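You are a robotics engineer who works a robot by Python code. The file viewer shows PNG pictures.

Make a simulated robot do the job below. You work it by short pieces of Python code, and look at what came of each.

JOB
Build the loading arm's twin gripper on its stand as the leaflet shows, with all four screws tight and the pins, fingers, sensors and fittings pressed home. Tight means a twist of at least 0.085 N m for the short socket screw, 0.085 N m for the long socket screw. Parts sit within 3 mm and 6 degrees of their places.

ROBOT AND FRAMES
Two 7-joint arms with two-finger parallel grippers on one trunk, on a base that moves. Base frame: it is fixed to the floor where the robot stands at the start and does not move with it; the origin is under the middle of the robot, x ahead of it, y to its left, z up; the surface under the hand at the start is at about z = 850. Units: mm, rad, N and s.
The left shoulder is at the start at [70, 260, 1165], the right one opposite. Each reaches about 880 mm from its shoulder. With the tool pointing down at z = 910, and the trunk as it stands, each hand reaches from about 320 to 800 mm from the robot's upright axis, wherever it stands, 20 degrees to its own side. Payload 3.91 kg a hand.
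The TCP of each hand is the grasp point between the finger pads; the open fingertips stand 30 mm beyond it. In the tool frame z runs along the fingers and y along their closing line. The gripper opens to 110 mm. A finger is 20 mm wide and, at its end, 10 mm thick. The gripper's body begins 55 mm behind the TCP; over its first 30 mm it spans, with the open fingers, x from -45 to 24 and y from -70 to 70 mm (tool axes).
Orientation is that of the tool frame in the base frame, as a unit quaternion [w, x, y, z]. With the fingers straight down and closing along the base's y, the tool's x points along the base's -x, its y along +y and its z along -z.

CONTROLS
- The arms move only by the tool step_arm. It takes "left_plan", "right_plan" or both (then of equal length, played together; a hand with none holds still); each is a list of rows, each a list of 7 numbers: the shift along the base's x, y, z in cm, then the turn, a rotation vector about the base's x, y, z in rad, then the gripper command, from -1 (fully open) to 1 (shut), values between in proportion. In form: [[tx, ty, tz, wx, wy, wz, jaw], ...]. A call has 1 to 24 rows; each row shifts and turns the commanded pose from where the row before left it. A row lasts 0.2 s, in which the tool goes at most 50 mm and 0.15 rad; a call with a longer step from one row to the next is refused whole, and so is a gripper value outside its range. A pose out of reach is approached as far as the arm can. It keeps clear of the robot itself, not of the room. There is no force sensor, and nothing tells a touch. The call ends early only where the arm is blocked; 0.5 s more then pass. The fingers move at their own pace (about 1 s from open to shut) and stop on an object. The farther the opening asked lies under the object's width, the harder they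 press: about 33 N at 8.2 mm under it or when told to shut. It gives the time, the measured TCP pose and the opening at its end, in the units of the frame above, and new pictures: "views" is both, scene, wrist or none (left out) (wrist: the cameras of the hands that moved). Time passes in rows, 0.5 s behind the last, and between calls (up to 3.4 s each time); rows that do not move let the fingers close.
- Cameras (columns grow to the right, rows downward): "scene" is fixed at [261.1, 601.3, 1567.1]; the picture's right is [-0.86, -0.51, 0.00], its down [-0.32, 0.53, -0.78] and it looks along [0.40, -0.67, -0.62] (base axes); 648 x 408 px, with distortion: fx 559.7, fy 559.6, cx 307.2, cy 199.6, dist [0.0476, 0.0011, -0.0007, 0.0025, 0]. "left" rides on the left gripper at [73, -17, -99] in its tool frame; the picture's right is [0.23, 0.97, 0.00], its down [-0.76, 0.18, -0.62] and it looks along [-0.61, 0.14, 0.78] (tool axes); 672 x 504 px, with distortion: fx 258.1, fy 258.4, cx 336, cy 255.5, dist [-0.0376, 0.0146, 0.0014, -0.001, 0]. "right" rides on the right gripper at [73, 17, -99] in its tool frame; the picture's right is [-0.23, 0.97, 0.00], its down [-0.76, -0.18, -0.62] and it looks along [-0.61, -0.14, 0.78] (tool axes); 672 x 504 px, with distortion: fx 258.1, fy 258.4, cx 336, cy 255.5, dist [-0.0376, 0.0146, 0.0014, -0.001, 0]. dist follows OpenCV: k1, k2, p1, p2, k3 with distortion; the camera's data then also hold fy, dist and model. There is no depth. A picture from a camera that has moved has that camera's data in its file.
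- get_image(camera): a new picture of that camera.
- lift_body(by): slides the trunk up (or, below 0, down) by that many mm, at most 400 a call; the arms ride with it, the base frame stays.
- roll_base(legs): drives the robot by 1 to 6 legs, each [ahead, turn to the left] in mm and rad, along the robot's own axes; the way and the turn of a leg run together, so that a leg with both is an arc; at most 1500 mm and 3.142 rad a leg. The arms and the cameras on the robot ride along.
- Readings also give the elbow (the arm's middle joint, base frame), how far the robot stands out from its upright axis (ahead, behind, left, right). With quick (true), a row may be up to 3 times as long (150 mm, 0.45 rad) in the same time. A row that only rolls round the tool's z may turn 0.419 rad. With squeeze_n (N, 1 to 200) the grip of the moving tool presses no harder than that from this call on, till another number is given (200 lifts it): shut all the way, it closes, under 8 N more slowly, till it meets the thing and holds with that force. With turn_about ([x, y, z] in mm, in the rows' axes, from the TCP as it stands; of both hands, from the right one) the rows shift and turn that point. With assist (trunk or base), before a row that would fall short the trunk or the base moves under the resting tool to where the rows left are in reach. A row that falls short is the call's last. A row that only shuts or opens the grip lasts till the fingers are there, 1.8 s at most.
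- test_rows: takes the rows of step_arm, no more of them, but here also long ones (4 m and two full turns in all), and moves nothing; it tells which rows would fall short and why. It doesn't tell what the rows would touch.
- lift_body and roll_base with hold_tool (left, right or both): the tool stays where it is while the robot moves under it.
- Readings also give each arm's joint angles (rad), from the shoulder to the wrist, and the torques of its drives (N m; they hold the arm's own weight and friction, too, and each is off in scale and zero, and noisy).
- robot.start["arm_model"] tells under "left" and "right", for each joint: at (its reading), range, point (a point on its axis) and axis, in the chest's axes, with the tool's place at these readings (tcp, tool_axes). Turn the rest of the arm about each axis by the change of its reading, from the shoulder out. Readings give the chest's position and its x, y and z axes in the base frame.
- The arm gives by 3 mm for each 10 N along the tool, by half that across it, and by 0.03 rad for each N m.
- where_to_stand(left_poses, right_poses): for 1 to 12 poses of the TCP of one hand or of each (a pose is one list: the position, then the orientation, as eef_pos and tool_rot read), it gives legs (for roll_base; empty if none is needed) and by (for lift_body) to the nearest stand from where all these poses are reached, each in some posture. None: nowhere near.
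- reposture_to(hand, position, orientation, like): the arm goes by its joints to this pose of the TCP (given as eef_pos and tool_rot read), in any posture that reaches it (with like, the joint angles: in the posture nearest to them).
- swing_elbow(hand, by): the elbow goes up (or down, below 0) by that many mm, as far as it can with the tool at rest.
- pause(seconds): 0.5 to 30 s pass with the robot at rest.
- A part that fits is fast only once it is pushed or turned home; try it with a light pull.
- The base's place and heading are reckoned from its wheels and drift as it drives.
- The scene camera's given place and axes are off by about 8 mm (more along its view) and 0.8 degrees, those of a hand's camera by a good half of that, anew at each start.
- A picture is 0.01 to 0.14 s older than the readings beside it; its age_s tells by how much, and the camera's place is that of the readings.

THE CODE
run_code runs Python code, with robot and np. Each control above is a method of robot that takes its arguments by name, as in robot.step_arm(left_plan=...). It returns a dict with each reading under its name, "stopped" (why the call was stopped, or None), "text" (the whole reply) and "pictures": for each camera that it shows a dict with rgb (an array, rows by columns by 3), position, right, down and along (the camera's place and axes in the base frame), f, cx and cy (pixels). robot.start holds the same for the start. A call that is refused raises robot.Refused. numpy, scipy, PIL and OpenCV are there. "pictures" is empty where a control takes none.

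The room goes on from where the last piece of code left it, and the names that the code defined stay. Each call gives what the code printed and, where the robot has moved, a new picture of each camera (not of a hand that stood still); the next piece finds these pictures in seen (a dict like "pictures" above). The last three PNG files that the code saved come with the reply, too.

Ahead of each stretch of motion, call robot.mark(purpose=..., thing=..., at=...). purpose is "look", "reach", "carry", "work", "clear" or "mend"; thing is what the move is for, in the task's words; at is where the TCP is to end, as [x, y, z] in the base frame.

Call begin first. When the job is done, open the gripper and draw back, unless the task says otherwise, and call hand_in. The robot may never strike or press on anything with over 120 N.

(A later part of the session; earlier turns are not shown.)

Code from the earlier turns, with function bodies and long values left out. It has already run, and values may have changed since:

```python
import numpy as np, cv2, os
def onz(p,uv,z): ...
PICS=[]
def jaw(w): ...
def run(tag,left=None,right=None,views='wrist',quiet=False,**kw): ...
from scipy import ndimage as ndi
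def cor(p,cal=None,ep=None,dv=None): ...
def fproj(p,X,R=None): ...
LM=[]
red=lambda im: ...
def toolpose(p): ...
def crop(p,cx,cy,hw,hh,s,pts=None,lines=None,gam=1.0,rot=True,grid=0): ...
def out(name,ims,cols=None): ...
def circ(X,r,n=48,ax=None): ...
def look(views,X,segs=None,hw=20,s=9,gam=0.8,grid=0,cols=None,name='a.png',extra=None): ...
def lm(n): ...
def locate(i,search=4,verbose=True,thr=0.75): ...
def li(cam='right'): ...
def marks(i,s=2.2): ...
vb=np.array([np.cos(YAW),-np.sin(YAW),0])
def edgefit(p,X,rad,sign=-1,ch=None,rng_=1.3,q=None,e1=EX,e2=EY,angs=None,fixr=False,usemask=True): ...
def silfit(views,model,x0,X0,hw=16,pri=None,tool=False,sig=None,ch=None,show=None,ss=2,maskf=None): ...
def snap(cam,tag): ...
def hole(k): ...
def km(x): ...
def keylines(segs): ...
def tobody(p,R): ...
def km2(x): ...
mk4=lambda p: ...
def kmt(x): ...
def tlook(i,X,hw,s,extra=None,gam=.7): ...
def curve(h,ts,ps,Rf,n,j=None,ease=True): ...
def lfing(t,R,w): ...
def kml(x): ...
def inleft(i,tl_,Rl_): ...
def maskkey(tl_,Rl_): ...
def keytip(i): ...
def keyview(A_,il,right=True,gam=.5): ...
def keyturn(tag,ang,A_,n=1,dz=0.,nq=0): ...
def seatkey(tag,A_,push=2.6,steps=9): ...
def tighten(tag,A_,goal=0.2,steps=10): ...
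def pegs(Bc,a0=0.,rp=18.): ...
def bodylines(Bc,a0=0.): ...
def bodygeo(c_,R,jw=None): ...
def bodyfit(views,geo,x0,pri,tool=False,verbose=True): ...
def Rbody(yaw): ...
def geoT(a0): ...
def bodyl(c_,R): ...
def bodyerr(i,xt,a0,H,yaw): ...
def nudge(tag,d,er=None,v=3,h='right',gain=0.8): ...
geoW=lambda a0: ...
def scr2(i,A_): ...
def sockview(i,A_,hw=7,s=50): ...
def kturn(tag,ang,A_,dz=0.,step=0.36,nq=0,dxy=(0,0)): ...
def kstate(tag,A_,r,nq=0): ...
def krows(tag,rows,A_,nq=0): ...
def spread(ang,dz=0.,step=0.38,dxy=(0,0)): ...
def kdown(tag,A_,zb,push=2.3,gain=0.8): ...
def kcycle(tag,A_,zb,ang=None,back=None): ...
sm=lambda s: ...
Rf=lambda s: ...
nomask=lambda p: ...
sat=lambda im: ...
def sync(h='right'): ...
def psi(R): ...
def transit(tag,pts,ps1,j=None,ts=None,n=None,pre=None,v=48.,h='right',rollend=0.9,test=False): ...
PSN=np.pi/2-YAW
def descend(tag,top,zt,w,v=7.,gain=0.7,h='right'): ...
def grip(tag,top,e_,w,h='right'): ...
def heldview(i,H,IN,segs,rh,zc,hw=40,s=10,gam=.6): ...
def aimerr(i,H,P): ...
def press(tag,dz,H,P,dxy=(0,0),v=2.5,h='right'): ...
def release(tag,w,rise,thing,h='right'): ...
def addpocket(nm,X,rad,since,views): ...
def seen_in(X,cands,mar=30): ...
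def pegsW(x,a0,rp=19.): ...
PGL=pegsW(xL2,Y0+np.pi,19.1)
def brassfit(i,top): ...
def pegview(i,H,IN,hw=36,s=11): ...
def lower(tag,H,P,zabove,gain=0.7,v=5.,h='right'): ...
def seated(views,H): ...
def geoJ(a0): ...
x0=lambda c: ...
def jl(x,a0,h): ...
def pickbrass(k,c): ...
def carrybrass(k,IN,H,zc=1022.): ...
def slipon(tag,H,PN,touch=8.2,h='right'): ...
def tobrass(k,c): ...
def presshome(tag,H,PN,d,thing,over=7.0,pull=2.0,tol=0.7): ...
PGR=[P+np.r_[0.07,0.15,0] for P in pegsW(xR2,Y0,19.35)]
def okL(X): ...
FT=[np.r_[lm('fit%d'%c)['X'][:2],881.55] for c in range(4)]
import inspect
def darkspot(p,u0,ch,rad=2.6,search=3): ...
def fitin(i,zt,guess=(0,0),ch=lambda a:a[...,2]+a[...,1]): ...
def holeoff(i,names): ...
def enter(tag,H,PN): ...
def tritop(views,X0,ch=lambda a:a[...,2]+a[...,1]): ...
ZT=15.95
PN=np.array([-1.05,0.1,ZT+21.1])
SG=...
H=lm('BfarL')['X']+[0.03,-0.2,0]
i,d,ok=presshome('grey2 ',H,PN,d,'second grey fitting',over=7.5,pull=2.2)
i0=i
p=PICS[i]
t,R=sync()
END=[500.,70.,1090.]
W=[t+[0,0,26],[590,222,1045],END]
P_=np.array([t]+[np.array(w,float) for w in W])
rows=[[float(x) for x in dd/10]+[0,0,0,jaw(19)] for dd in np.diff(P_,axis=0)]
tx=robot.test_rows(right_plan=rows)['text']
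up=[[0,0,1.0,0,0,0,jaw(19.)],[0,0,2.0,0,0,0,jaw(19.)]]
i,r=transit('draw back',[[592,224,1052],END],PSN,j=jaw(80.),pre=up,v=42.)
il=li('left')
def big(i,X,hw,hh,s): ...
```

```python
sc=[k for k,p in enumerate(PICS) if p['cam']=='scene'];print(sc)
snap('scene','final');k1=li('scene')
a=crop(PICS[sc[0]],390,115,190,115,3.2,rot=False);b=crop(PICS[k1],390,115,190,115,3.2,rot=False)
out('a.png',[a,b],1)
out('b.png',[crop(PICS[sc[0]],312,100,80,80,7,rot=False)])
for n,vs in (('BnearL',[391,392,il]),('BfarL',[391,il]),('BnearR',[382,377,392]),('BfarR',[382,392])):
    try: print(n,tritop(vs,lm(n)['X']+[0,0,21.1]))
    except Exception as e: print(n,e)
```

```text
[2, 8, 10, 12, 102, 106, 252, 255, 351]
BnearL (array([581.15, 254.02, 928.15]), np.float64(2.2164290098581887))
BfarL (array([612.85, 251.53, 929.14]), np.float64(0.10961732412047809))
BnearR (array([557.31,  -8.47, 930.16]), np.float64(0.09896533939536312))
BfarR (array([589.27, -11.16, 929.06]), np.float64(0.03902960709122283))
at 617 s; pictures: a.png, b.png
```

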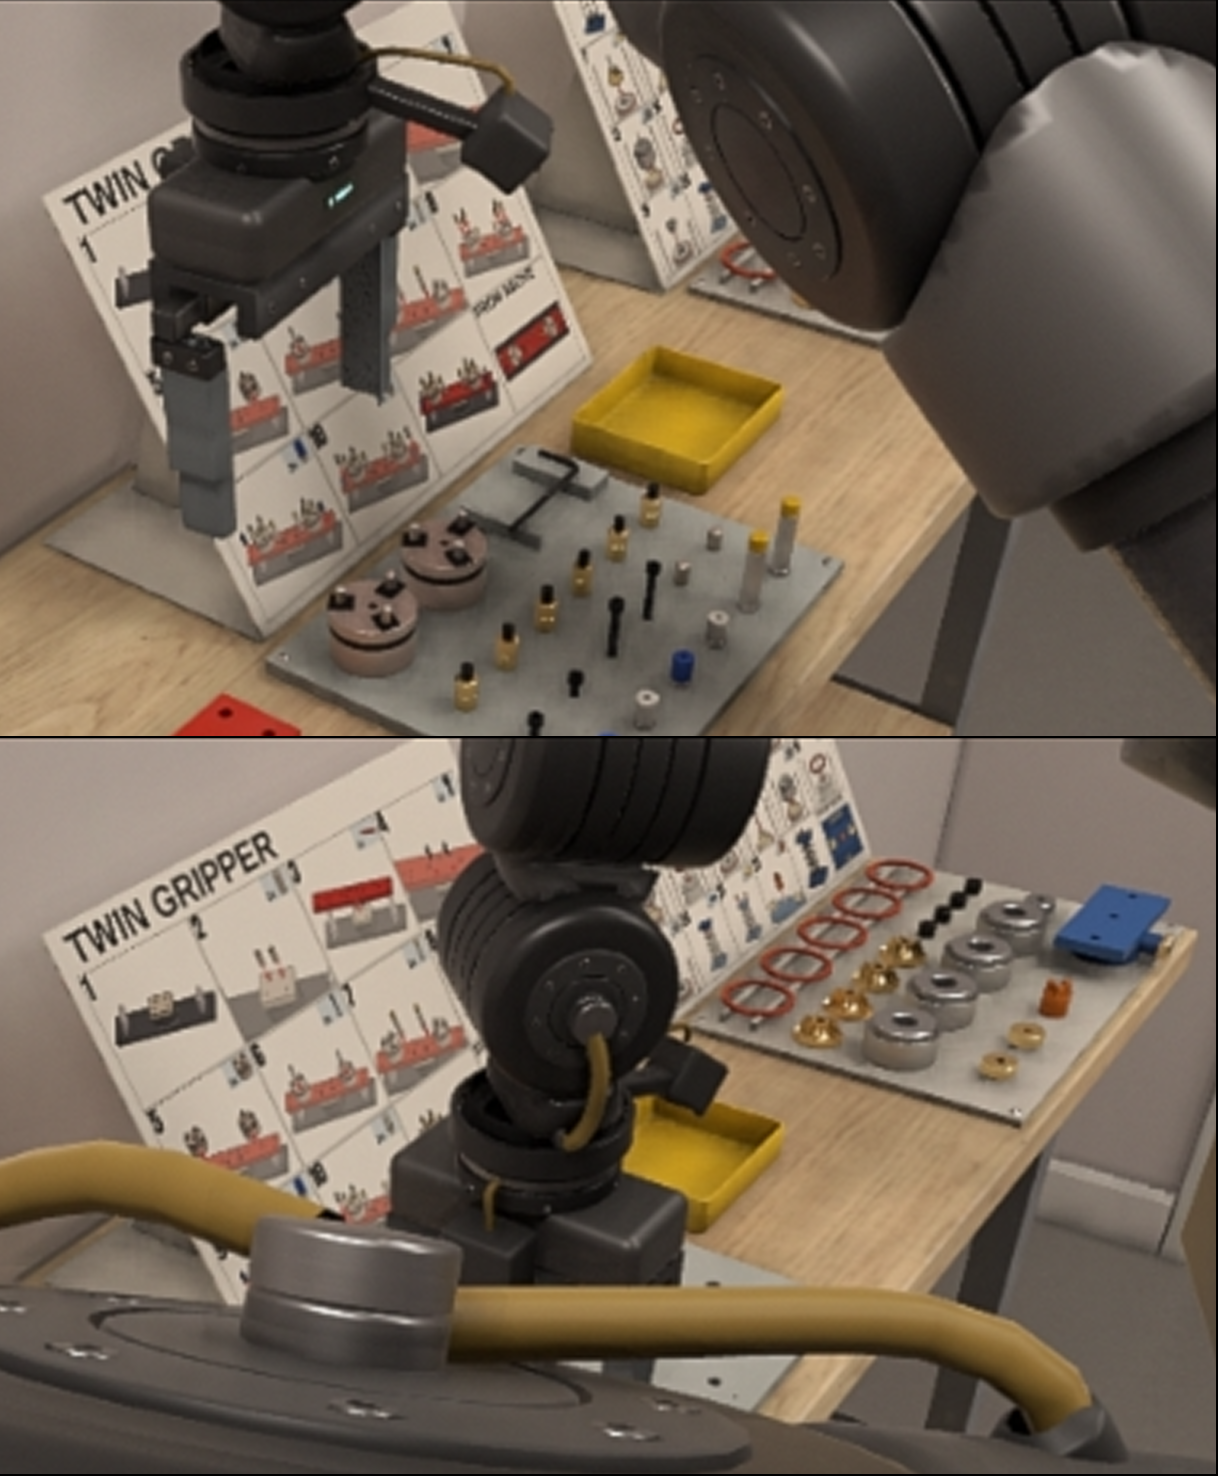

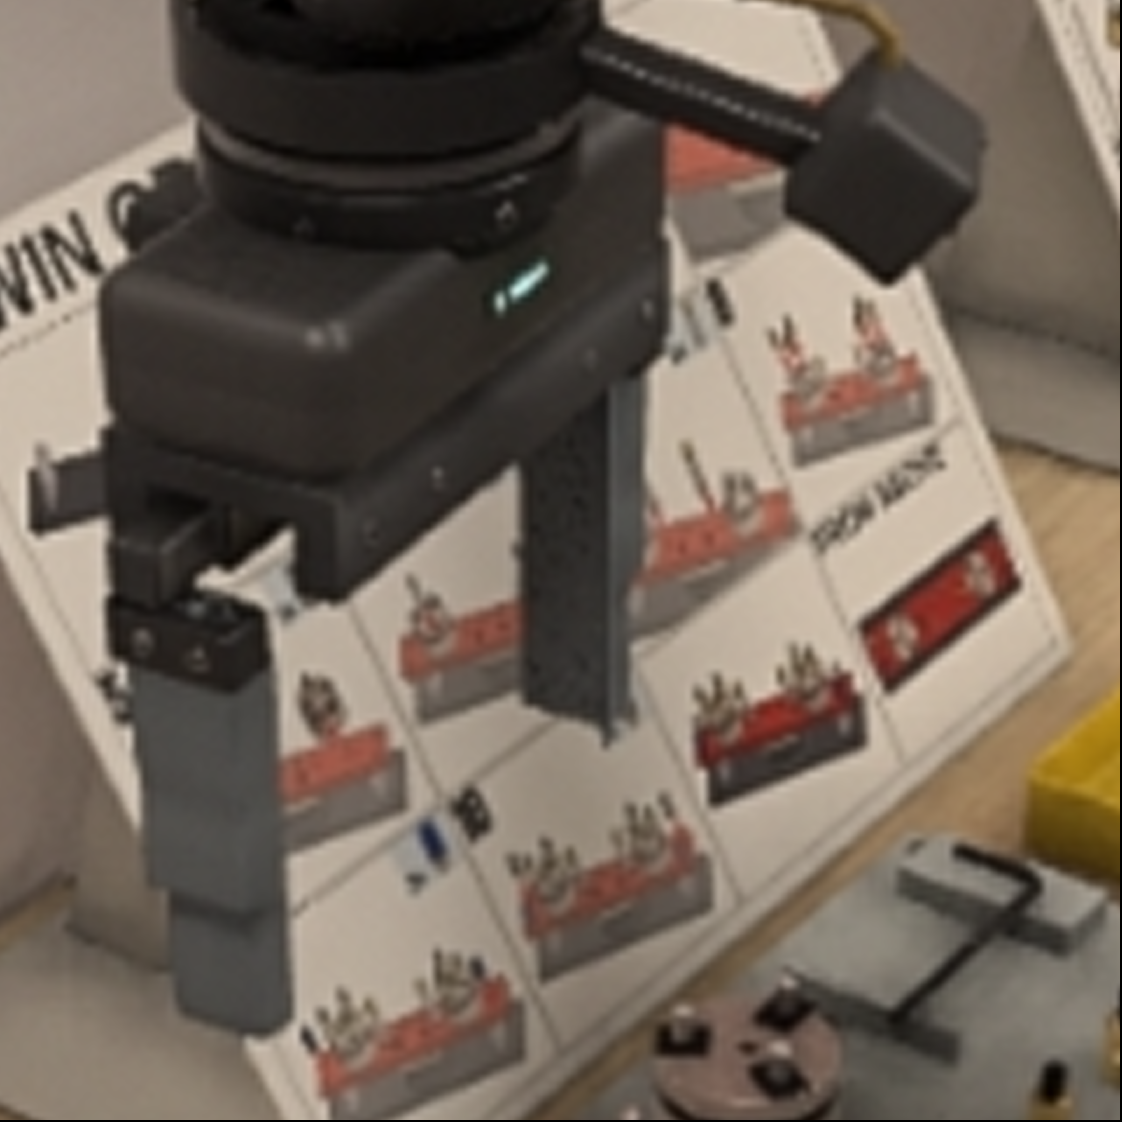

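```python
def hexl(X,z,a0,r_=6.9): return np.array([[X[0]+r_*np.cos(a0+k*np.pi/3),X[1]+r_*np.sin(a0+k*np.pi/3),z] for k in range(7)])
ims=[]
for k,n in ((382,'BnearR'),(382,'BfarR'),(377,'BnearR'),(392,'BnearR'),(392,'BfarR'),(386,'BnearL')):
    X=lm(n)['X']+[-0.15,0,0]
    ims+=look([k],X+[0,0,10],None,hw=22 if k!=392 else 16,s=10 if k!=392 else 13.75,name=None,gam=.6,extra=[circ(X+[0,0,21.35],6.4),circ(X+[0,0,21.35],1.7),hexl(X,X[2],-np.pi/2+0.03)])
out('a.png',ims,3)
for vs in ([382,392],[377,392],[380,392],[381,392]): print(vs,tritop(vs,lm('BnearR')['X']+[0,0,21.6]))
for vs in ([382,392],[380,392],[381,392]): print(vs,tritop(vs,lm('BfarR')['X']+[0,0,21.2]))
for vs in ([391,il],[386,il],[373,il]): print(vs,tritop(vs,lm('BnearL')['X']+[0,0,21.2]))
```

```text
[382, 392] (array([557.31,  -8.46, 930.23]), np.float64(0.050950765388506625))
[377, 392] (array([557.31,  -8.48, 930.09]), np.float64(0.004115801755034454))
[380, 392] (array([557.28,  -8.51, 929.99]), np.float64(0.05059011023851667))
[381, 392] (array([557.34,  -8.47, 930.06]), np.float64(0.028690350899012174))
[382, 392] (array([589.27, -11.16, 929.06]), np.float64(0.039029601881949816))
[380, 392] (array([589.38, -11.19, 928.69]), np.float64(0.07699136421726394))
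[381, 392] (array([589.45, -11.14, 928.92]), np.float64(0.05464406886946449))
[391, 393] (array([581.07, 254.31, 929.26]), np.float64(0.08040603280369396))
[386, 393] (array([581.06, 254.31, 929.26]), np.float64(0.07109970636855678))
[373, 393] (array([581.02, 254.35, 929.33]), np.float64(0.02452429714548998))
at 617 s; pictures: a.png
```

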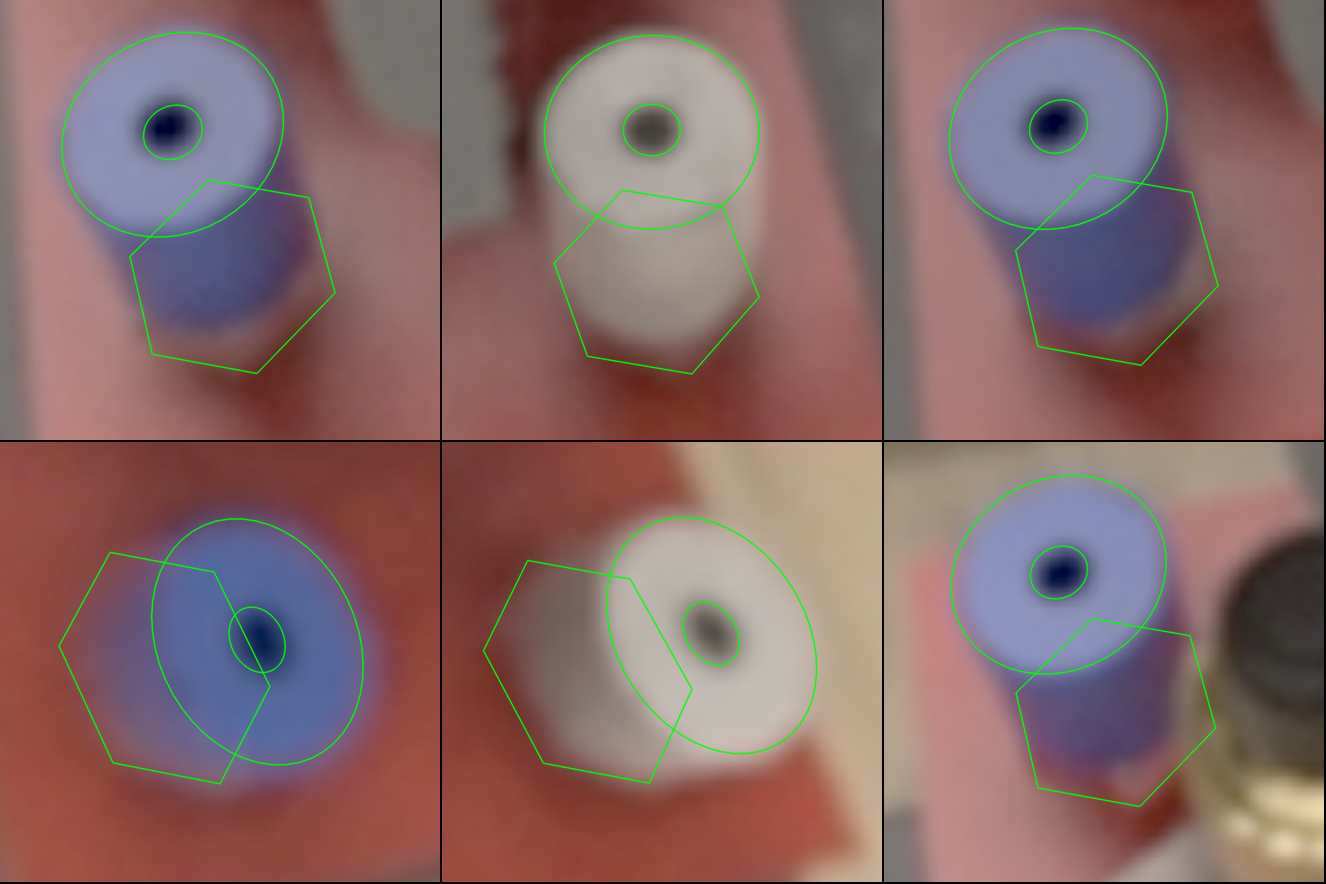

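```python
t,R=sync()
TOP=np.array([557.35,-8.45,930.1])
robot.mark(purpose='mend',thing='first blue fitting (press fully home)',at=[557.4,-8.4,959.0])
res=transit('to blue1 top',[[530,15,1048],[554,-9,1016],[557.4,-9,995],[557.4,-8.8,970]],PSN,j=1.0,v=26.)
i,r=res;t,R=toolpose(PICS[i]);print('top in tool',R.T@(TOP-t),r['right_width'])
out('a.png',[marks(i,1.4)]+look([i],TOP,[(6.4,909,930.1)],hw=50,s=6,name=None),1)
```

```text
right max step 2.56 0.0
to blue1 top right cmd [557.4  -8.8 970. ] d [ 0.8 -0.6  0.6] dr(mrad) [-8.  3.  1.] w 0.0 q [ 1.71  0.4  -2.07  2.08 -1.12 -0.1   2.06] camd [2.49 0.61 0.  ]
loc 395 to blue1 top 18 med 0.09 max 0.34 dv [ 0.88  0.58  0.05  0.94 -0.69  0.32] tool [558.84  -9.61 970.21] -cmd [ 1.44 -0.81  0.21] rot [-5.9   2.26 -0.42]
top in tool [-1.27  1.52 40.1 ] 0.0
at 619 s; pictures: scene, right, a.png
```

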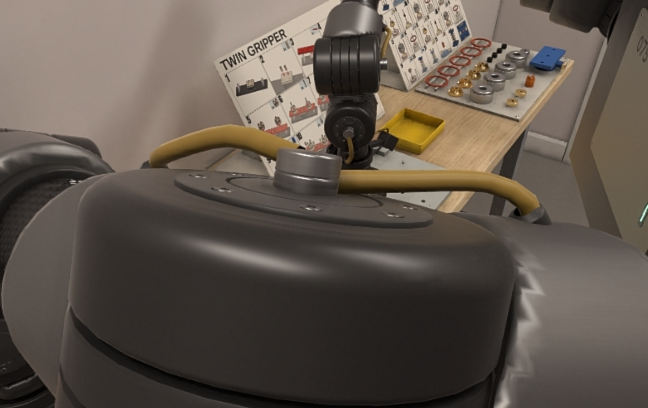

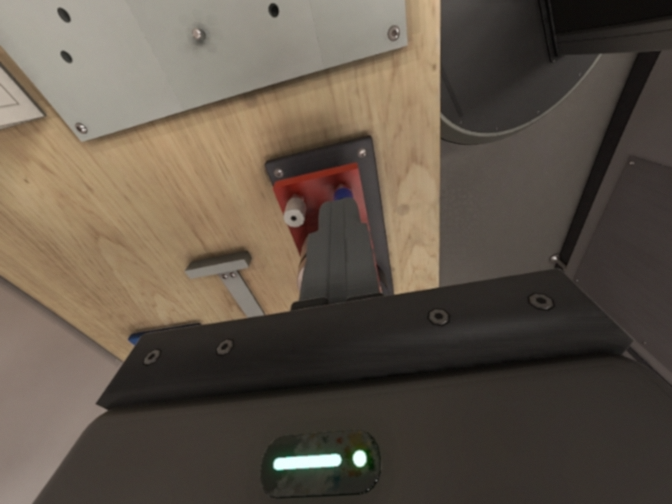

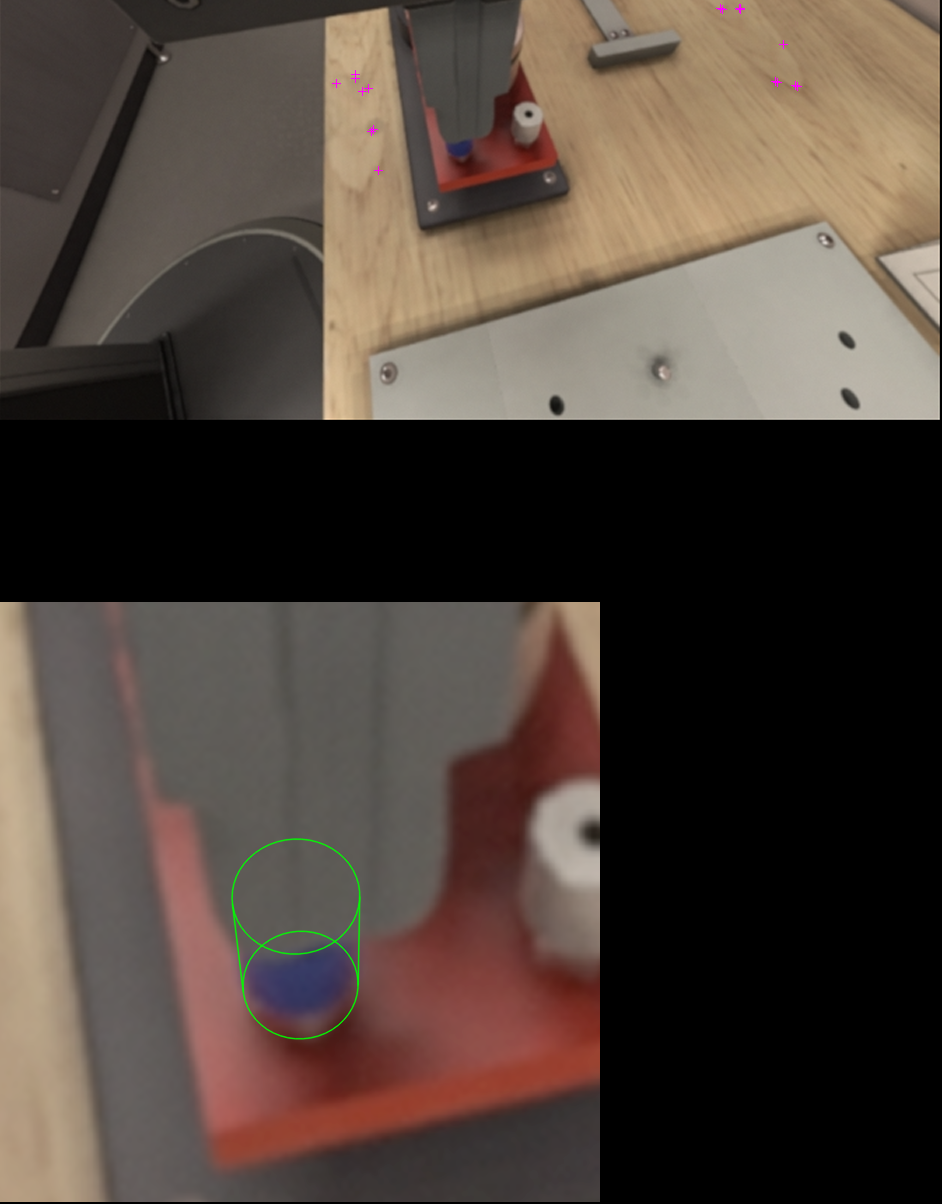

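```python
PT=np.array([0,0,30.])
i,d,r=lower('blue1 touch',TOP,PT,-3.0,gain=0.7,v=3.0);ia=i
robot.mark(purpose='work',thing='first blue fitting (press home)',at=[557.4,-8.4,959.0])
i,d,r=press('blue1 hard',-11.0,TOP,PT,v=2.3);ib=i
for k in (ia,ib):
    p=PICS[k];X=np.array([589.3,-11.16,929.0]);u=darkspot(p,fproj(cor(p),X)[0],lambda a:a[...,2]+a[...,1]);print('grey top seen at',onz(cor(p),u,X[2])-X,toolpose(p)[0])
out('a.png',look([ia,ib],TOP+[8,0,-12],None,hw=45,s=6,name=None))
```

```text
blue1 touch n 17 to go [1.09 1.77 0.85] t-cmd [-0.13 -2.21  2.36] tilt [-0.5 -4.6] tq [18.1, 1.86, 4.64, 0.15] 0.0 
blue1 hard n 17 to go [1.1  1.68 1.14] t-cmd [-0.32 -2.16 13.07] tilt [ 5.3 -3.6] tq [9.19, 1.66, 0.81, 0.11] 0.0 
grey top seen at [-0.06 -0.01  0.  ] [556.27 -10.08 959.25]
grey top seen at [-0.15 -0.17  0.  ] [556.09 -10.03 958.96]
at 622 s; pictures: scene, right, a.png
```

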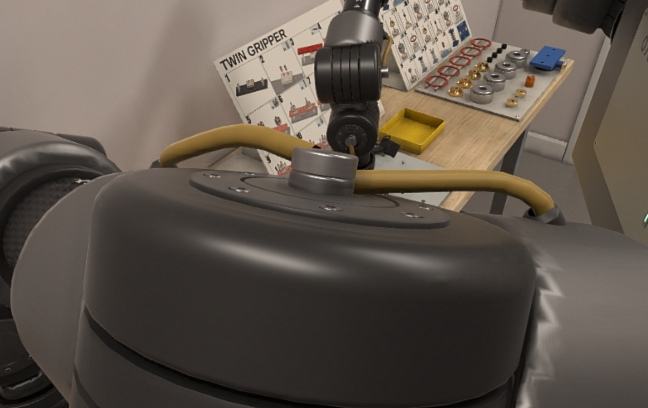

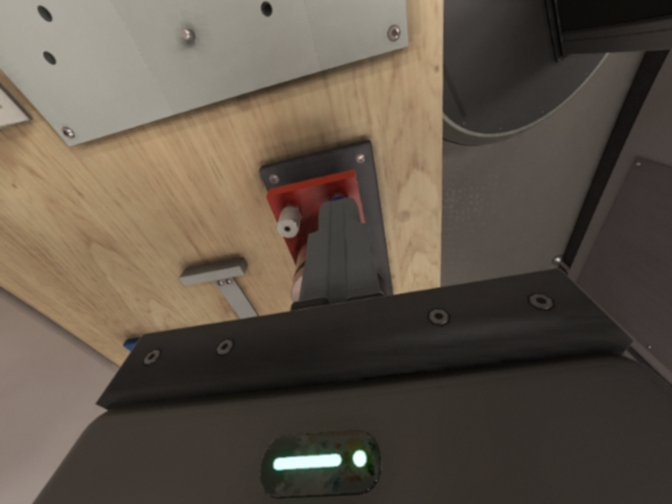

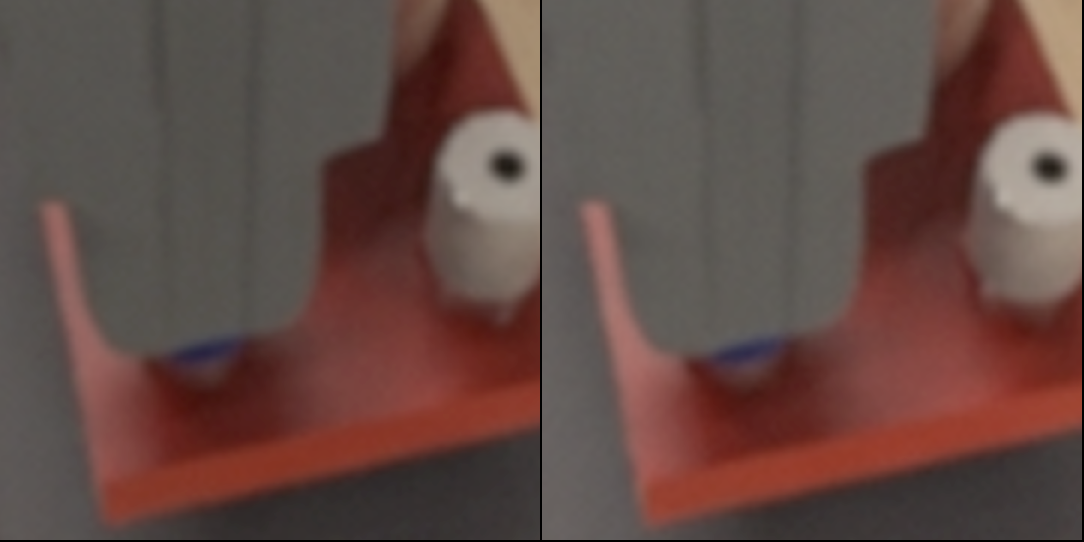

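```python
robot.mark(purpose='clear',thing='first blue fitting',at=[557.4,-8.4,975.0])
r=run('blue1 lift',right=[[0,0,.5,0,0,0,1.],[0,0,.9,0,0,0,1.],[0.05,0.1,.8,0,0,0,jaw(20)],[0.03,0.05,.6,0,0,0,jaw(20)],[0,0,0,0,0,0,jaw(20)]],quiet=True);i=li('right');t,R=locate(i)
p=PICS[i]
for n,X in (('blue',np.array([557.35,-8.45,929.0])),('grey',np.array([589.3,-11.16,929.0]))):
    u=darkspot(p,fproj(cor(p),X)[0],lambda a:a[...,2]+a[...,1]);Y=onz(cor(p),u,X[2]);c_=cor(p)['position'];dr=(Y-c_)/(c_[2]-Y[2]);print(n,'seen at',Y-X,'height if on axis',929+(Y-X)[1]/dr[1])
out('a.png',look([i],TOP+[12,0,-12],None,hw=50,s=8,name=None))
```

```text
loc 398 blue1 lift 11 med 0.07 max 0.21 dv [ 0.53  0.24 -0.65  0.33 -0.2   0.28] tool [557.79  -8.01 973.38] -cmd [ 0.59 -1.64 -0.51] rot [-5.77 -3.01  0.23]
blue seen at [0.01 0.02 0.  ] height if on axis 929.0507950650198
grey seen at [-0.08  0.04  0.  ] height if on axis 929.0923561939996
at 623 s; pictures: scene, right, left, a.png
```

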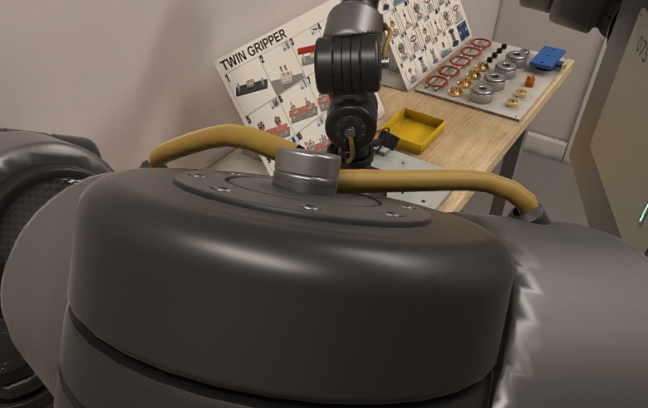

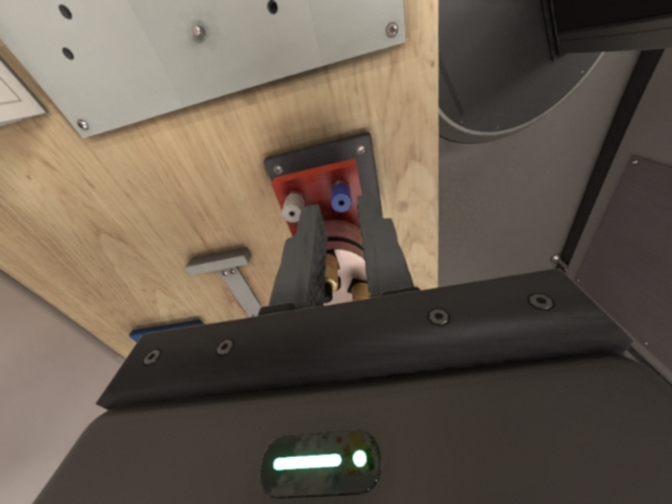

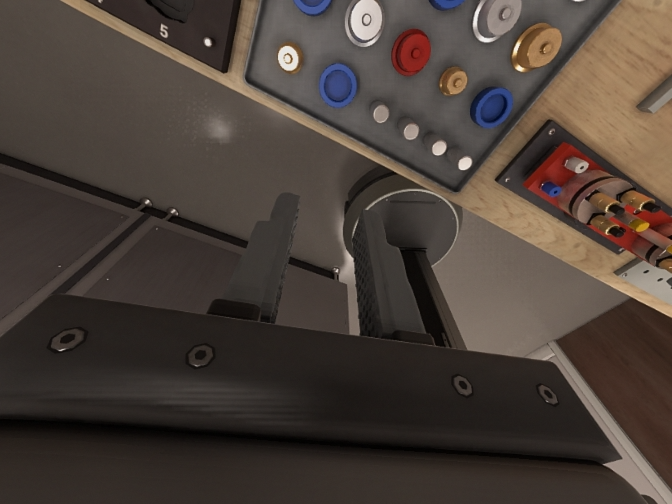

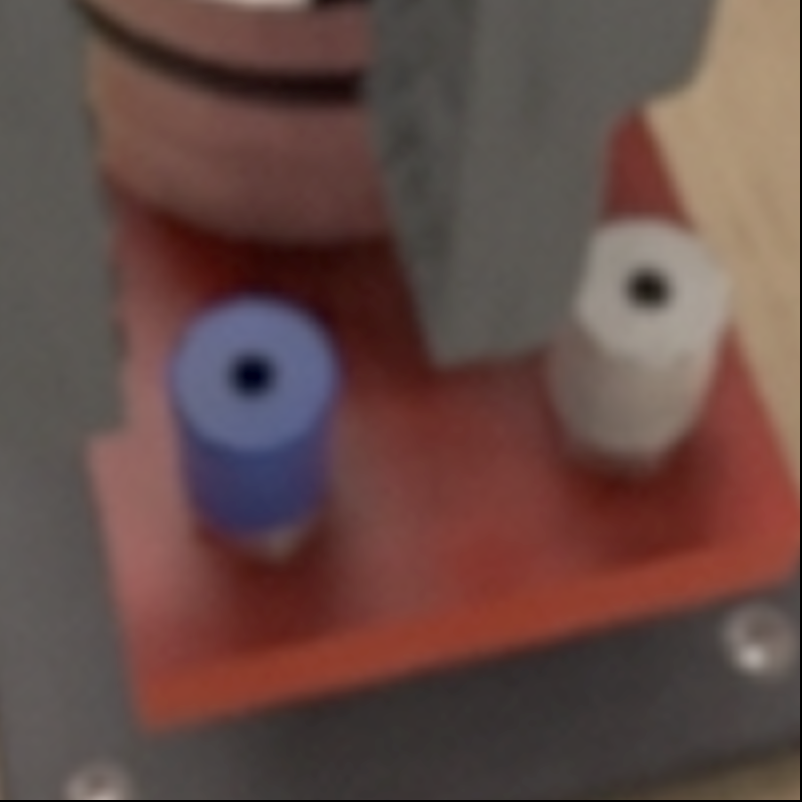

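```python
for n,v in list(globals().items()):
    try:
        a=np.array(v,float) if not isinstance(v,dict) else np.array(list(v.values()),float)
        if a.ndim>=1 and a.shape[-1]==3 and a.size<=30 and 940<a[...,2].min()<980 and a[...,2].max()<980: print(n,a.round(2).tolist())
    except Exception: pass
```

```text
t [557.79, -8.01, 973.38]
x [594.09, 224.92, 977.73]
tip [578.05, 37.51, 945.73]
t1 [569.54, 101.04, 943.51]
BR [577.85, 38.15, 943.83]
AL [592.56, 205.3, 943.7]
AR [577.96, 38.01, 943.7]
t_ [680.12, -212.14, 962.64]
HL [592.56, 205.3, 954.4]
HR [577.96, 38.01, 953.3]
Bc [592.56, 205.3, 943.7]
PGR [[576.17, 19.26, 944.01], [595.44, 46.68, 944.02], [562.06, 49.66, 944.01]]
PGL [[594.08, 224.28, 944.05], [575.08, 197.19, 944.05], [608.04, 194.28, 944.07]]
sg [[6.7, 946.0, 968.3], [3.7, 968.3, 977.6]]
FTOP [[594.09, 224.92, 977.73], [574.79, 197.11, 977.88], [608.7, 194.21, 977.66], [596.23, 48.45, 974.13]]
tgt [612.96, 250.71, 972.71]
at 623 s; pictures: none, as the robot has not moved
```

```python
locate(393)
md=lambda x:[(np.r_[x[:2],x[2]-9.3],x[:3],3.7)]
res_=[];ims=[]
for P0,vs in [(P,[366,386,391]) for P in PGL]+[(P,[392,338,349]) for P in PGR]:
    P0=np.array(P0)
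    vs=[k for k in vs if not (k==338 and np.allclose(P0,PGR[0]) and False)]
    o_=[]
    for k in vs:
        try:
            x,e_=silfit([k],md,np.r_[P0[:2],977.5],np.r_[P0[:2],973],hw=22,pri=np.array([.15,.15,2.]),ch=red);o_.append((k,round(x[2],2),e_))
        except Exception as e: o_.append((k,None))
    print(P0[:2].round(1),o_)
for P0 in PGL: ims+=look([393],np.r_[P0[:2],962],[(7,946.9,968.4),(3.7,968.4,977.7)],hw=24,s=8,name=None)
for P0 in PGR: ims+=look([392],np.r_[P0[:2],962],[(7,946.9,968.4),(3.7,968.4,977.7)],hw=24,s=8,name=None)
out('a.png',ims,3)
```

```text
loc 393 final 26 med 0.12 max 0.92 dv [ 0.3   0.2  -0.06  0.7  -0.14 -0.11] tool [ 539.95  517.67 1115.19] -cmd [ 2.05 -2.83  0.69] rot [-1.23 -1.27 -4.09]
[594.1 224.3] [(366, np.float64(973.95), np.float64(2.33)), (386, np.float64(975.7), np.float64(3.53)), (391, np.float64(974.42), np.float64(3.98))]
[575.1 197.2] [(366, np.float64(968.4), np.float64(4.07)), (386, np.float64(977.96), np.float64(3.32)), (391, np.float64(977.66), np.float64(2.57))]
[608.  194.3] [(366, np.float64(976.79), np.float64(1.96)), (386, np.float64(968.78), np.float64(3.87)), (391, np.float64(970.96), np.float64(2.95))]
[576.2  19.3] [(392, np.float64(977.63), np.float64(1.61)), (338, np.float64(738.33), np.float64(28.76)), (349, np.float64(972.4), np.float64(4.66))]
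[595.4  46.7] [(392, np.float64(977.51), np.float64(0.97)), (338, np.float64(977.11), np.float64(1.23)), (349, np.float64(977.26), np.float64(0.09))]
[562.1  49.7] [(392, np.float64(977.15), np.float64(1.05)), (338, np.float64(973.0), np.float64(2.24)), (349, np.float64(977.5), np.float64(0.0))]
at 623 s; pictures: a.png
```

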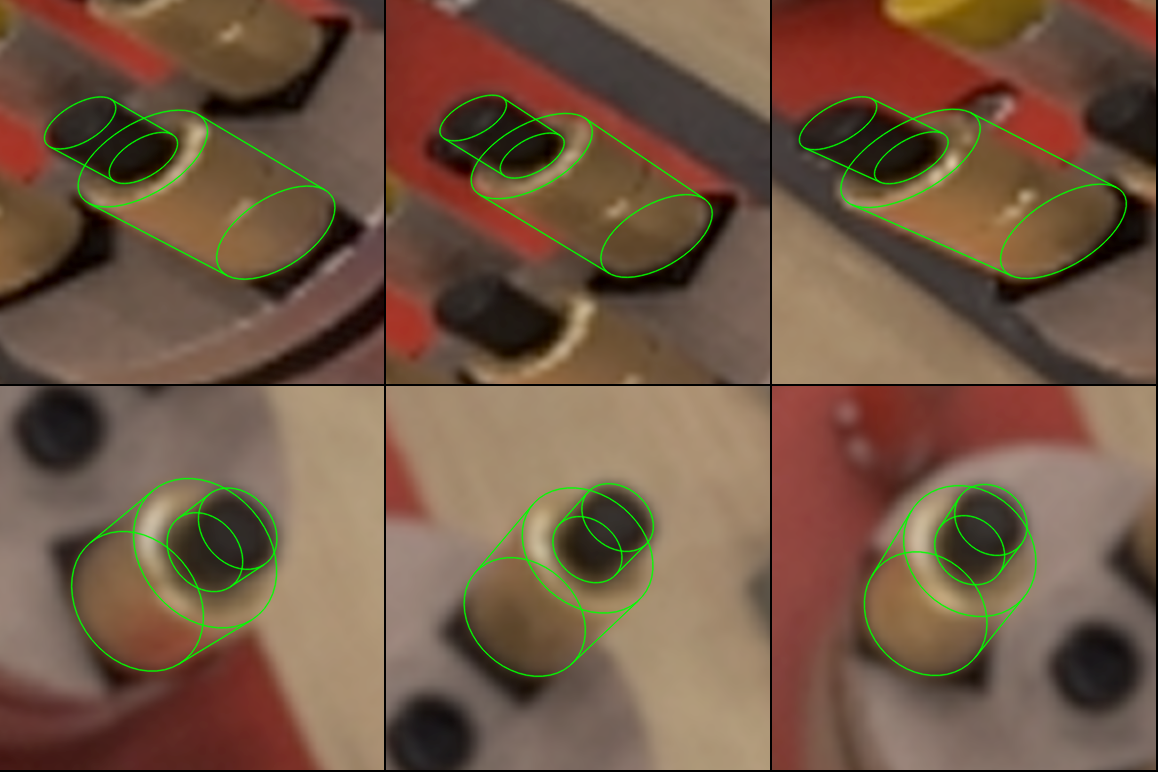

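```python
print([(l.get('name'),l['X'].round(2),l.get('rad')) for l in LM if l.get('name') and ('sen' in l['name'].lower() or 's'==l['name'][0] or 'Bs' in l['name'])])
ims=[]
for k_,vs in (('sL',[392,393,320]),('sR',[392,393,349])):
    X=hole(k_);print(k_,X)
    ims+=look(vs,np.r_[X[:2],940],[(5.5,907.66,963.0)],hw=36,s=6,name=None)
out('a.png',ims,3)
ims=[]
for k_,vs in (('sL',[271,272,273,274]),('sR',[281,282,283])):
    for k in vs: print(k,PICS[k]['tag'],toolpose(PICS[k])[0])
for k in (266,277): print(k,toolpose(PICS[k])[0])
```

```text
[('sL', array([723.71, 148.93, 877.68]), 4.8), ('sR', array([716.55,  69.32, 877.64]), 4.8), ('senB', array([ 499.28, -337.81,  912.84]), 6.7), ('senA', array([ 503.31, -292.35,  914.36]), 6.7), ('BsL', array([588.88, 161.56, 907.64]), 4.8), ('BsR', array([581.73,  81.9 , 907.65]), 4.8)]
sL [588.81 161.33 907.78]
sR [581.73  81.64 907.78]
Traceback (most recent call last):
  File "code239", line 10, in <module>
    for k in vs: print(k,PICS[k]['tag'],toolpose(PICS[k])[0])
                                        ~~~~~~~~^^^^^^^^^
  File "code18", line 10, in toolpose
    q=cor(p);tc=toolcam(p['cam']);R=Rc(q)@Rc(tc).T;return q['position']-R@tc['position'],R
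                ~~~~~~~^^^^^^^^^^
  File "code18", line 7, in toolcam
    o,Q=CAMN[h];q=dict(P0[h]);cal=CAL[h];R=Q@Rot.from_rotvec(cal[3:]).as_matrix();q['position']=o+Q@cal[:3];q['right'],q['down'],q['along']=R.T;return q
                       ~~^^^
IndexError: only integers, slices (`:`), ellipsis (`...`), numpy.newaxis (`None`) and integer or boolean arrays are valid indices
at 623 s; pictures: a.png
```

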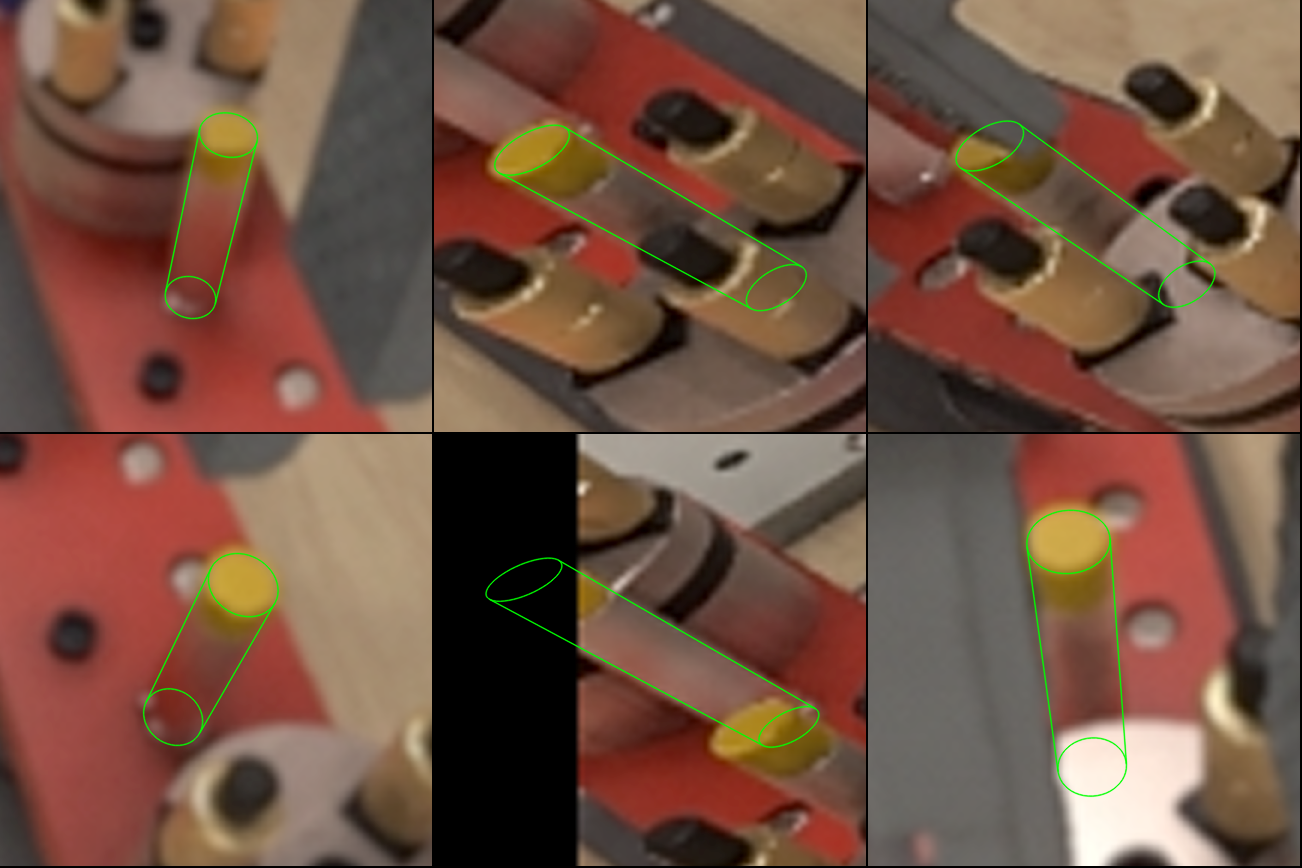

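```python
P0={h:{k:v for k,v in robot.start['pictures'][h].items()} for h in ('left','right')}
print(list(P0['right'].keys()),[k for k in PICS[398].keys()]);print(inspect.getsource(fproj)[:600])
for h in P0:
    ref=PICS[li(h)]
    for k in ref:
        if k not in P0[h] and k not in ('dv','mask','gray','cmd','tag','epoch'): P0[h][k]=ref[k]
print(toolpose(PICS[398])[0],'(should be 557.79 -8.01 973.38)')
ims=[]
for k_,vs in (('BsL',[272,273,274]),('BsR',[281,282,283])):
    X=lm(k_)['X']
    ims+=look(vs,np.r_[X[:2],963],[(6.0,954,963.0)],hw=24,s=8,name=None)
out('a.png',ims,3)
```

```text
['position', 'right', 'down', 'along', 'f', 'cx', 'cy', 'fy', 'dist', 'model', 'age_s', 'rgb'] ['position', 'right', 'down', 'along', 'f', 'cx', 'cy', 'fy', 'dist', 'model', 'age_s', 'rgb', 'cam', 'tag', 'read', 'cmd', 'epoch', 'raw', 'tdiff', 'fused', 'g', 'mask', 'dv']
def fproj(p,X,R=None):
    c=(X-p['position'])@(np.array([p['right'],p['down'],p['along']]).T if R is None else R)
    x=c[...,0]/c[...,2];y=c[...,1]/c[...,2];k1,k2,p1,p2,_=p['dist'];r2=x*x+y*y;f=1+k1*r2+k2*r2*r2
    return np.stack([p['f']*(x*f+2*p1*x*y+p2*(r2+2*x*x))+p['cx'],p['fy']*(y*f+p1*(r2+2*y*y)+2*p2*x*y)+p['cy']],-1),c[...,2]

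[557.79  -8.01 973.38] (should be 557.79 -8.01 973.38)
at 623 s; pictures: a.png
```

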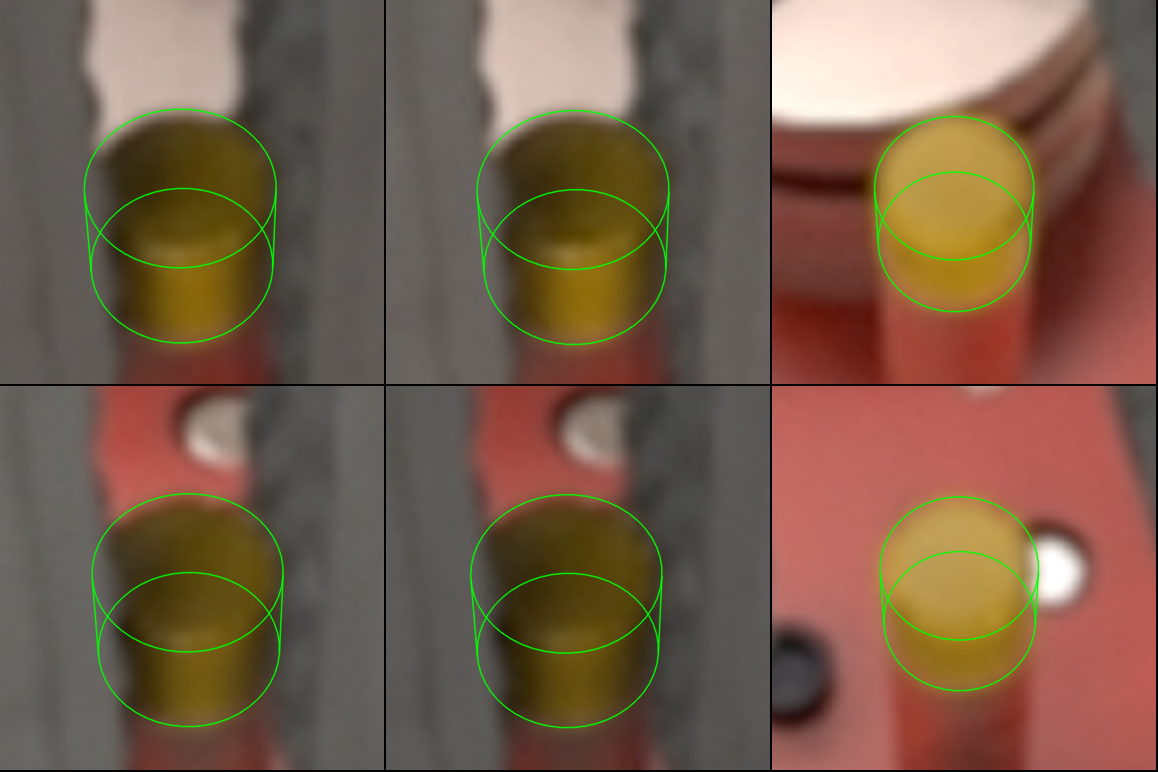

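```python
ych=lambda a:(a[...,1]-a[...,2])
ychn=lambda a:100*(a[...,1]-a[...,2])/(a[...,1]+a[...,2]+10)
allm=lambda p:np.ones(p['rgb'].shape[:2],bool)
def capfit(vs,X,pri=(1,1,2,.5,1.5),ch=ychn,hw=20,maskf=None):
    md_=lambda x:[(np.r_[x[:2],x[2]-x[4]],x[:3],x[3])]
    return silfit(vs,md_,np.r_[X,5.8,9.],np.array(X)-[0,0,4],hw=hw,pri=np.array(pri,float),ch=ch,maskf=maskf)
for n in ('senA','senB'):
    l=lm(n);vs=[k for k in sorted(l['obs']) if PICS[k]['cam']!='scene' and 'dv' in PICS[k]]
    print(n,[(k,PICS[k]['tag'],(cor(PICS[k])['position']-l['X']).round(0).tolist()) for k in vs][:40])
for vs in ([393,392,274],[393,392],[393,274],[392,349,274]):
    print('L',vs,capfit(vs,np.r_[lm('BsL')['X'][:2],963.]))
for vs in ([392,349,283],[392,283],[392,349]):
    print('R',vs,capfit(vs,np.r_[lm('BsR')['X'][:2],963.]))
```

```text
senA [(1, 'start', [-98.0, -109.0, 389.0]), (9, 'repost', [-161.0, -113.0, 286.0]), (13, 'roll1', [17.0, -22.0, 284.0]), (19, 'pin1u2', [27.0, -100.0, 146.0]), (29, 'pin2g', [28.0, -73.0, 79.0])]
senB [(1, 'start', [-94.0, -64.0, 391.0]), (9, 'repost', [-157.0, -67.0, 287.0]), (15, 'pin1a', [20.0, -72.0, 176.0]), (17, 'pin1g', [28.0, -74.0, 80.0]), (19, 'pin1u2', [31.0, -55.0, 148.0]), (28, 'pin2a', [28.0, -29.0, 102.0]), (29, 'pin2g', [32.0, -27.0, 81.0])]
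L [393, 392, 274] (array([588.93, 161.44, 962.37,   6.47,   7.  ]), np.float64(2.51))
L [393, 392] (array([588.92, 161.25, 962.59,   5.42,   7.98]), np.float64(1.63))
L [393, 274] (array([588.94, 161.46, 962.42,   6.68,   6.88]), np.float64(2.49))
L [392, 349, 274] (array([588.99, 161.64, 962.12,   6.73,   7.06]), np.float64(2.63))
R [392, 349, 283] (array([581.42,  81.34, 964.57,   5.59,  10.81]), np.float64(2.18))
R [392, 283] (array([581.45,  81.37, 964.61,   5.58,  11.05]), np.float64(2.17))
R [392, 349] (array([581.29,  81.39, 963.87,   5.63,   8.42]), np.float64(1.44))
at 623 s; pictures: none, as the robot has not moved
```

```python
def capedges(k,X,rc=5.8,lc=8.5):
    p=PICS[k];q=cor(p);c_=q['position'];s_=np.r_[X[:2]-c_[:2],0];D=np.linalg.norm(s_);s_/=D;n_=np.array([-s_[1],s_[0],0])
    img=p['rgb'].astype(np.float32);res=[];pf=[]
    for base in (np.array(X)+s_*rc,np.array(X)-s_*rc-[0,0,lc]):
        zs=np.arange(-5,5.01,.1);P=base+zs[:,None,None]*np.array([0,0,1.])+np.array([-.8,0,.8])[None,:,None]*n_
        uv=fproj(q,P)[0];pr=np.stack([ndi.map_coordinates(img[...,c],[uv[...,1],uv[...,0]],order=1).mean(1) for c in range(3)],1)
        a_,b_=pr[:15].mean(0),pr[-15:].mean(0);w=b_-a_;f_=(pr-a_)@w/(w@w)
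        ch=pr[:,1]-pr[:,2];g_=(ch-ch[:15].mean())/(ch[-15:].mean()-ch[:15].mean())
        res.append([round(float(zs[-1]-np.clip(x,0,1).sum()*.1),2) for x in (f_,g_)])
    return res,round(D/(c_[2]-X[2]),2)
for k in (264,265,266,275,276,277): print(k,PICS[k]['tag'],toolpose(PICS[k])[0])
print([(l.get('name'),l['X'].round(2)) for l in LM if 'sd' in l and abs(l['X'][0]-501)<8 and -345<l['X'][1]<-285])
for nm,X,vs in (('trayA',[503.45,-292.25,915.7],(264,265,266)),('trayB',[499.35,-338.05,915.7],(275,276,277)),('L',np.r_[lm('BsL')['X'][:2],963],(271,272,273,274,392,393)),('R',np.r_[lm('BsR')['X'][:2],963],(281,282,283,349,392))):
    for k in vs: print(nm,k,PICS[k]['tag'],capedges(k,np.array(X,float)))
```

```text
264 n1a [ 499.19 -338.34  949.48]
265 n1b [ 501.   -338.22  923.72]
266 n1g [ 498.6  -337.52  923.72]
275 n2a [ 504.15 -293.49  952.95]
276 n2b [ 504.58 -293.49  923.75]
277 n2g [ 503.95 -292.57  923.5 ]
[('senB', array([ 499.28, -337.81,  912.84])), ('senA', array([ 503.31, -292.35,  914.36]))]
trayA 264 n1a ([[1.43, -0.06], [-0.07, 0.13]], np.float64(0.89))
trayA 265 n1b ([[-3.1, -2.74], [-0.15, 0.1]], np.float64(1.1))
trayA 266 n1g ([[-2.8, -2.53], [0.57, -1.64]], np.float64(1.1))
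trayB 275 n2a ([[1.32, 2.07], [-0.34, -2.07]], np.float64(0.22))
trayB 276 n2b ([[-0.67, -3.76], [3.02, 1.85]], np.float64(0.28))
trayB 277 n2g ([[2.42, 0.78], [2.67, 1.14]], np.float64(0.26))
L 271 n1p ([[-0.47, -1.23], [-1.12, -0.63]], np.float64(0.68))
L 272 n1q ([[-0.4, -1.11], [-1.0, -0.52]], np.float64(0.69))
L 273 n1t ([[-0.25, -1.08], [-0.79, -0.33]], np.float64(0.68))
L 274 n1r ([[2.66, 0.57], [-0.58, -0.02]], np.float64(0.52))
L 392 draw back ([[0.49, 0.13], [0.59, 0.15]], np.float64(0.87))
L 393 final ([[0.43, 0.39], [0.92, 0.79]], np.float64(1.57))
R 281 n2p ([[-0.23, -0.61], [-0.66, -0.71]], np.float64(0.68))
R 282 n2t ([[-0.38, -0.62], [-0.52, -0.5]], np.float64(0.68))
R 283 n2r ([[-0.18, 0.36], [-1.07, -0.5]], np.float64(0.51))
R 349 f6r ([[0.32, 0.53], [0.45, 0.16]], np.float64(0.87))
R 392 draw back ([[-0.03, -0.29], [0.62, 0.37]], np.float64(0.59))
at 623 s; pictures: none, as the robot has not moved
```

```python
# tray pockets of the sensors, from a later picture
pk=[]
for X in ([503.4,-292.3,860.45],[499.3,-338.0,860.45]):
    o_=[edgefit(PICS[k],np.array(X),4.6,-1,usemask=False) for k in (363,364,383,384,385)];o_=[f_ for f_ in o_ if f_ is not None and f_[3]>.8]
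    pk.append(np.mean([f_[0] for f_ in o_],0));print(pk[-1],[(f_[0][:2].round(2),round(f_[1],2)) for f_ in o_])
for nm,X,vs in (('trayB',np.r_[pk[1][:2],915.7],(264,265,266,29,28,19,15,17)),('trayA',np.r_[pk[0][:2],915.7],(275,276,277,264,29,19))):
    for k in vs:
        try: print(nm,k,PICS[k]['tag'],capedges(k,np.array(X,float)))
        except Exception as e: print(k,e)
ims=look([264,265,266],np.r_[pk[1][:2],915.7],[(5.8,907.2,915.7)],hw=24,s=8,name=None)+look([275,276,277],np.r_[pk[0][:2],915.7],[(5.8,907.2,915.7)],hw=24,s=8,name=None)
out('a.png',ims,3)
```

```text
[ 503.59 -292.23  860.45] [(array([ 503.58, -292.26]), np.float64(5.19)), (array([ 503.6 , -292.21]), np.float64(5.22)), (array([ 503.6 , -292.22]), np.float64(5.23))]
numpy/_core/fromnumeric.py:3860: RuntimeWarning: Mean of empty slice.
  return _methods._mean(a, axis=axis, dtype=dtype,
nan []
Traceback (most recent call last):
  File "code243", line 7, in <module>
    for nm,X,vs in (('trayB',np.r_[pk[1][:2],915.7],(264,265,266,29,28,19,15,17)),('trayA',np.r_[pk[0][:2],915.7],(275,276,277,264,29,19))):
                                   ~~~~~^^^^
IndexError: invalid index to scalar variable.
at 623 s; pictures: none, as the robot has not moved
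```

```python
pk[1]=pk[0]+(FT[3]-FT[2])
for nm,X,vs in (('trayB',np.r_[pk[1][:2],915.7],(264,265,266,15,17)),('trayA',np.r_[pk[0][:2],915.7],(275,276,277,264,29,19))):
    for k in vs:
        try: print(nm,k,PICS[k]['tag'],capedges(k,np.array(X,float)))
        except Exception as e: print(k,e)
ims=look([264,265,266],np.r_[pk[1][:2],915.7],[(5.8,907.2,915.7)],hw=24,s=8,name=None)+look([275,276,277],np.r_[pk[0][:2],915.7],[(5.8,907.2,915.7)],hw=24,s=8,name=None)
out('a.png',ims,3)
for k in (266,272,273,277,281,282): print(k,toolpose(PICS[k])[0])
```

```text
trayB 264 n1a ([[0.12, -0.11], [-0.17, -0.27]], np.float64(0.55))
trayB 265 n1b ([[0.44, 0.39], [-0.18, 0.06]], np.float64(0.67))
trayB 266 n1g ([[-0.32, 0.75], [-0.14, -0.07]], np.float64(0.67))
trayB 15 pin1a ([[-0.17, -0.23], [0.24, 0.21]], np.float64(0.43))
trayB 17 pin1g ([[-0.36, 0.03], [-0.39, -0.3]], np.float64(1.02))
trayA 275 n2a ([[-0.09, -0.23], [0.04, -0.21]], np.float64(0.54))
trayA 276 n2b ([[0.0, -0.38], [-0.48, -0.29]], np.float64(0.69))
trayA 277 n2g ([[0.1, 0.54], [0.06, -0.15]], np.float64(0.68))
trayA 264 n1a ([[1.26, -0.13], [-0.13, 0.08]], np.float64(0.89))
trayA 29 pin2g ([[-0.92, -0.75], [-0.77, -1.03]], np.float64(1.0))
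trayA 19 pin1u2 ([[-0.01, 0.0], [-0.03, 0.31]], np.float64(0.72))
266 [ 498.6  -337.52  923.72]
272 [588.76 161.68 970.98]
273 [588.88 161.76 970.99]
277 [ 503.95 -292.57  923.5 ]
281 [581.42  81.34 971.03]
282 [581.41  81.45 971.  ]
at 623 s; pictures: a.png
```

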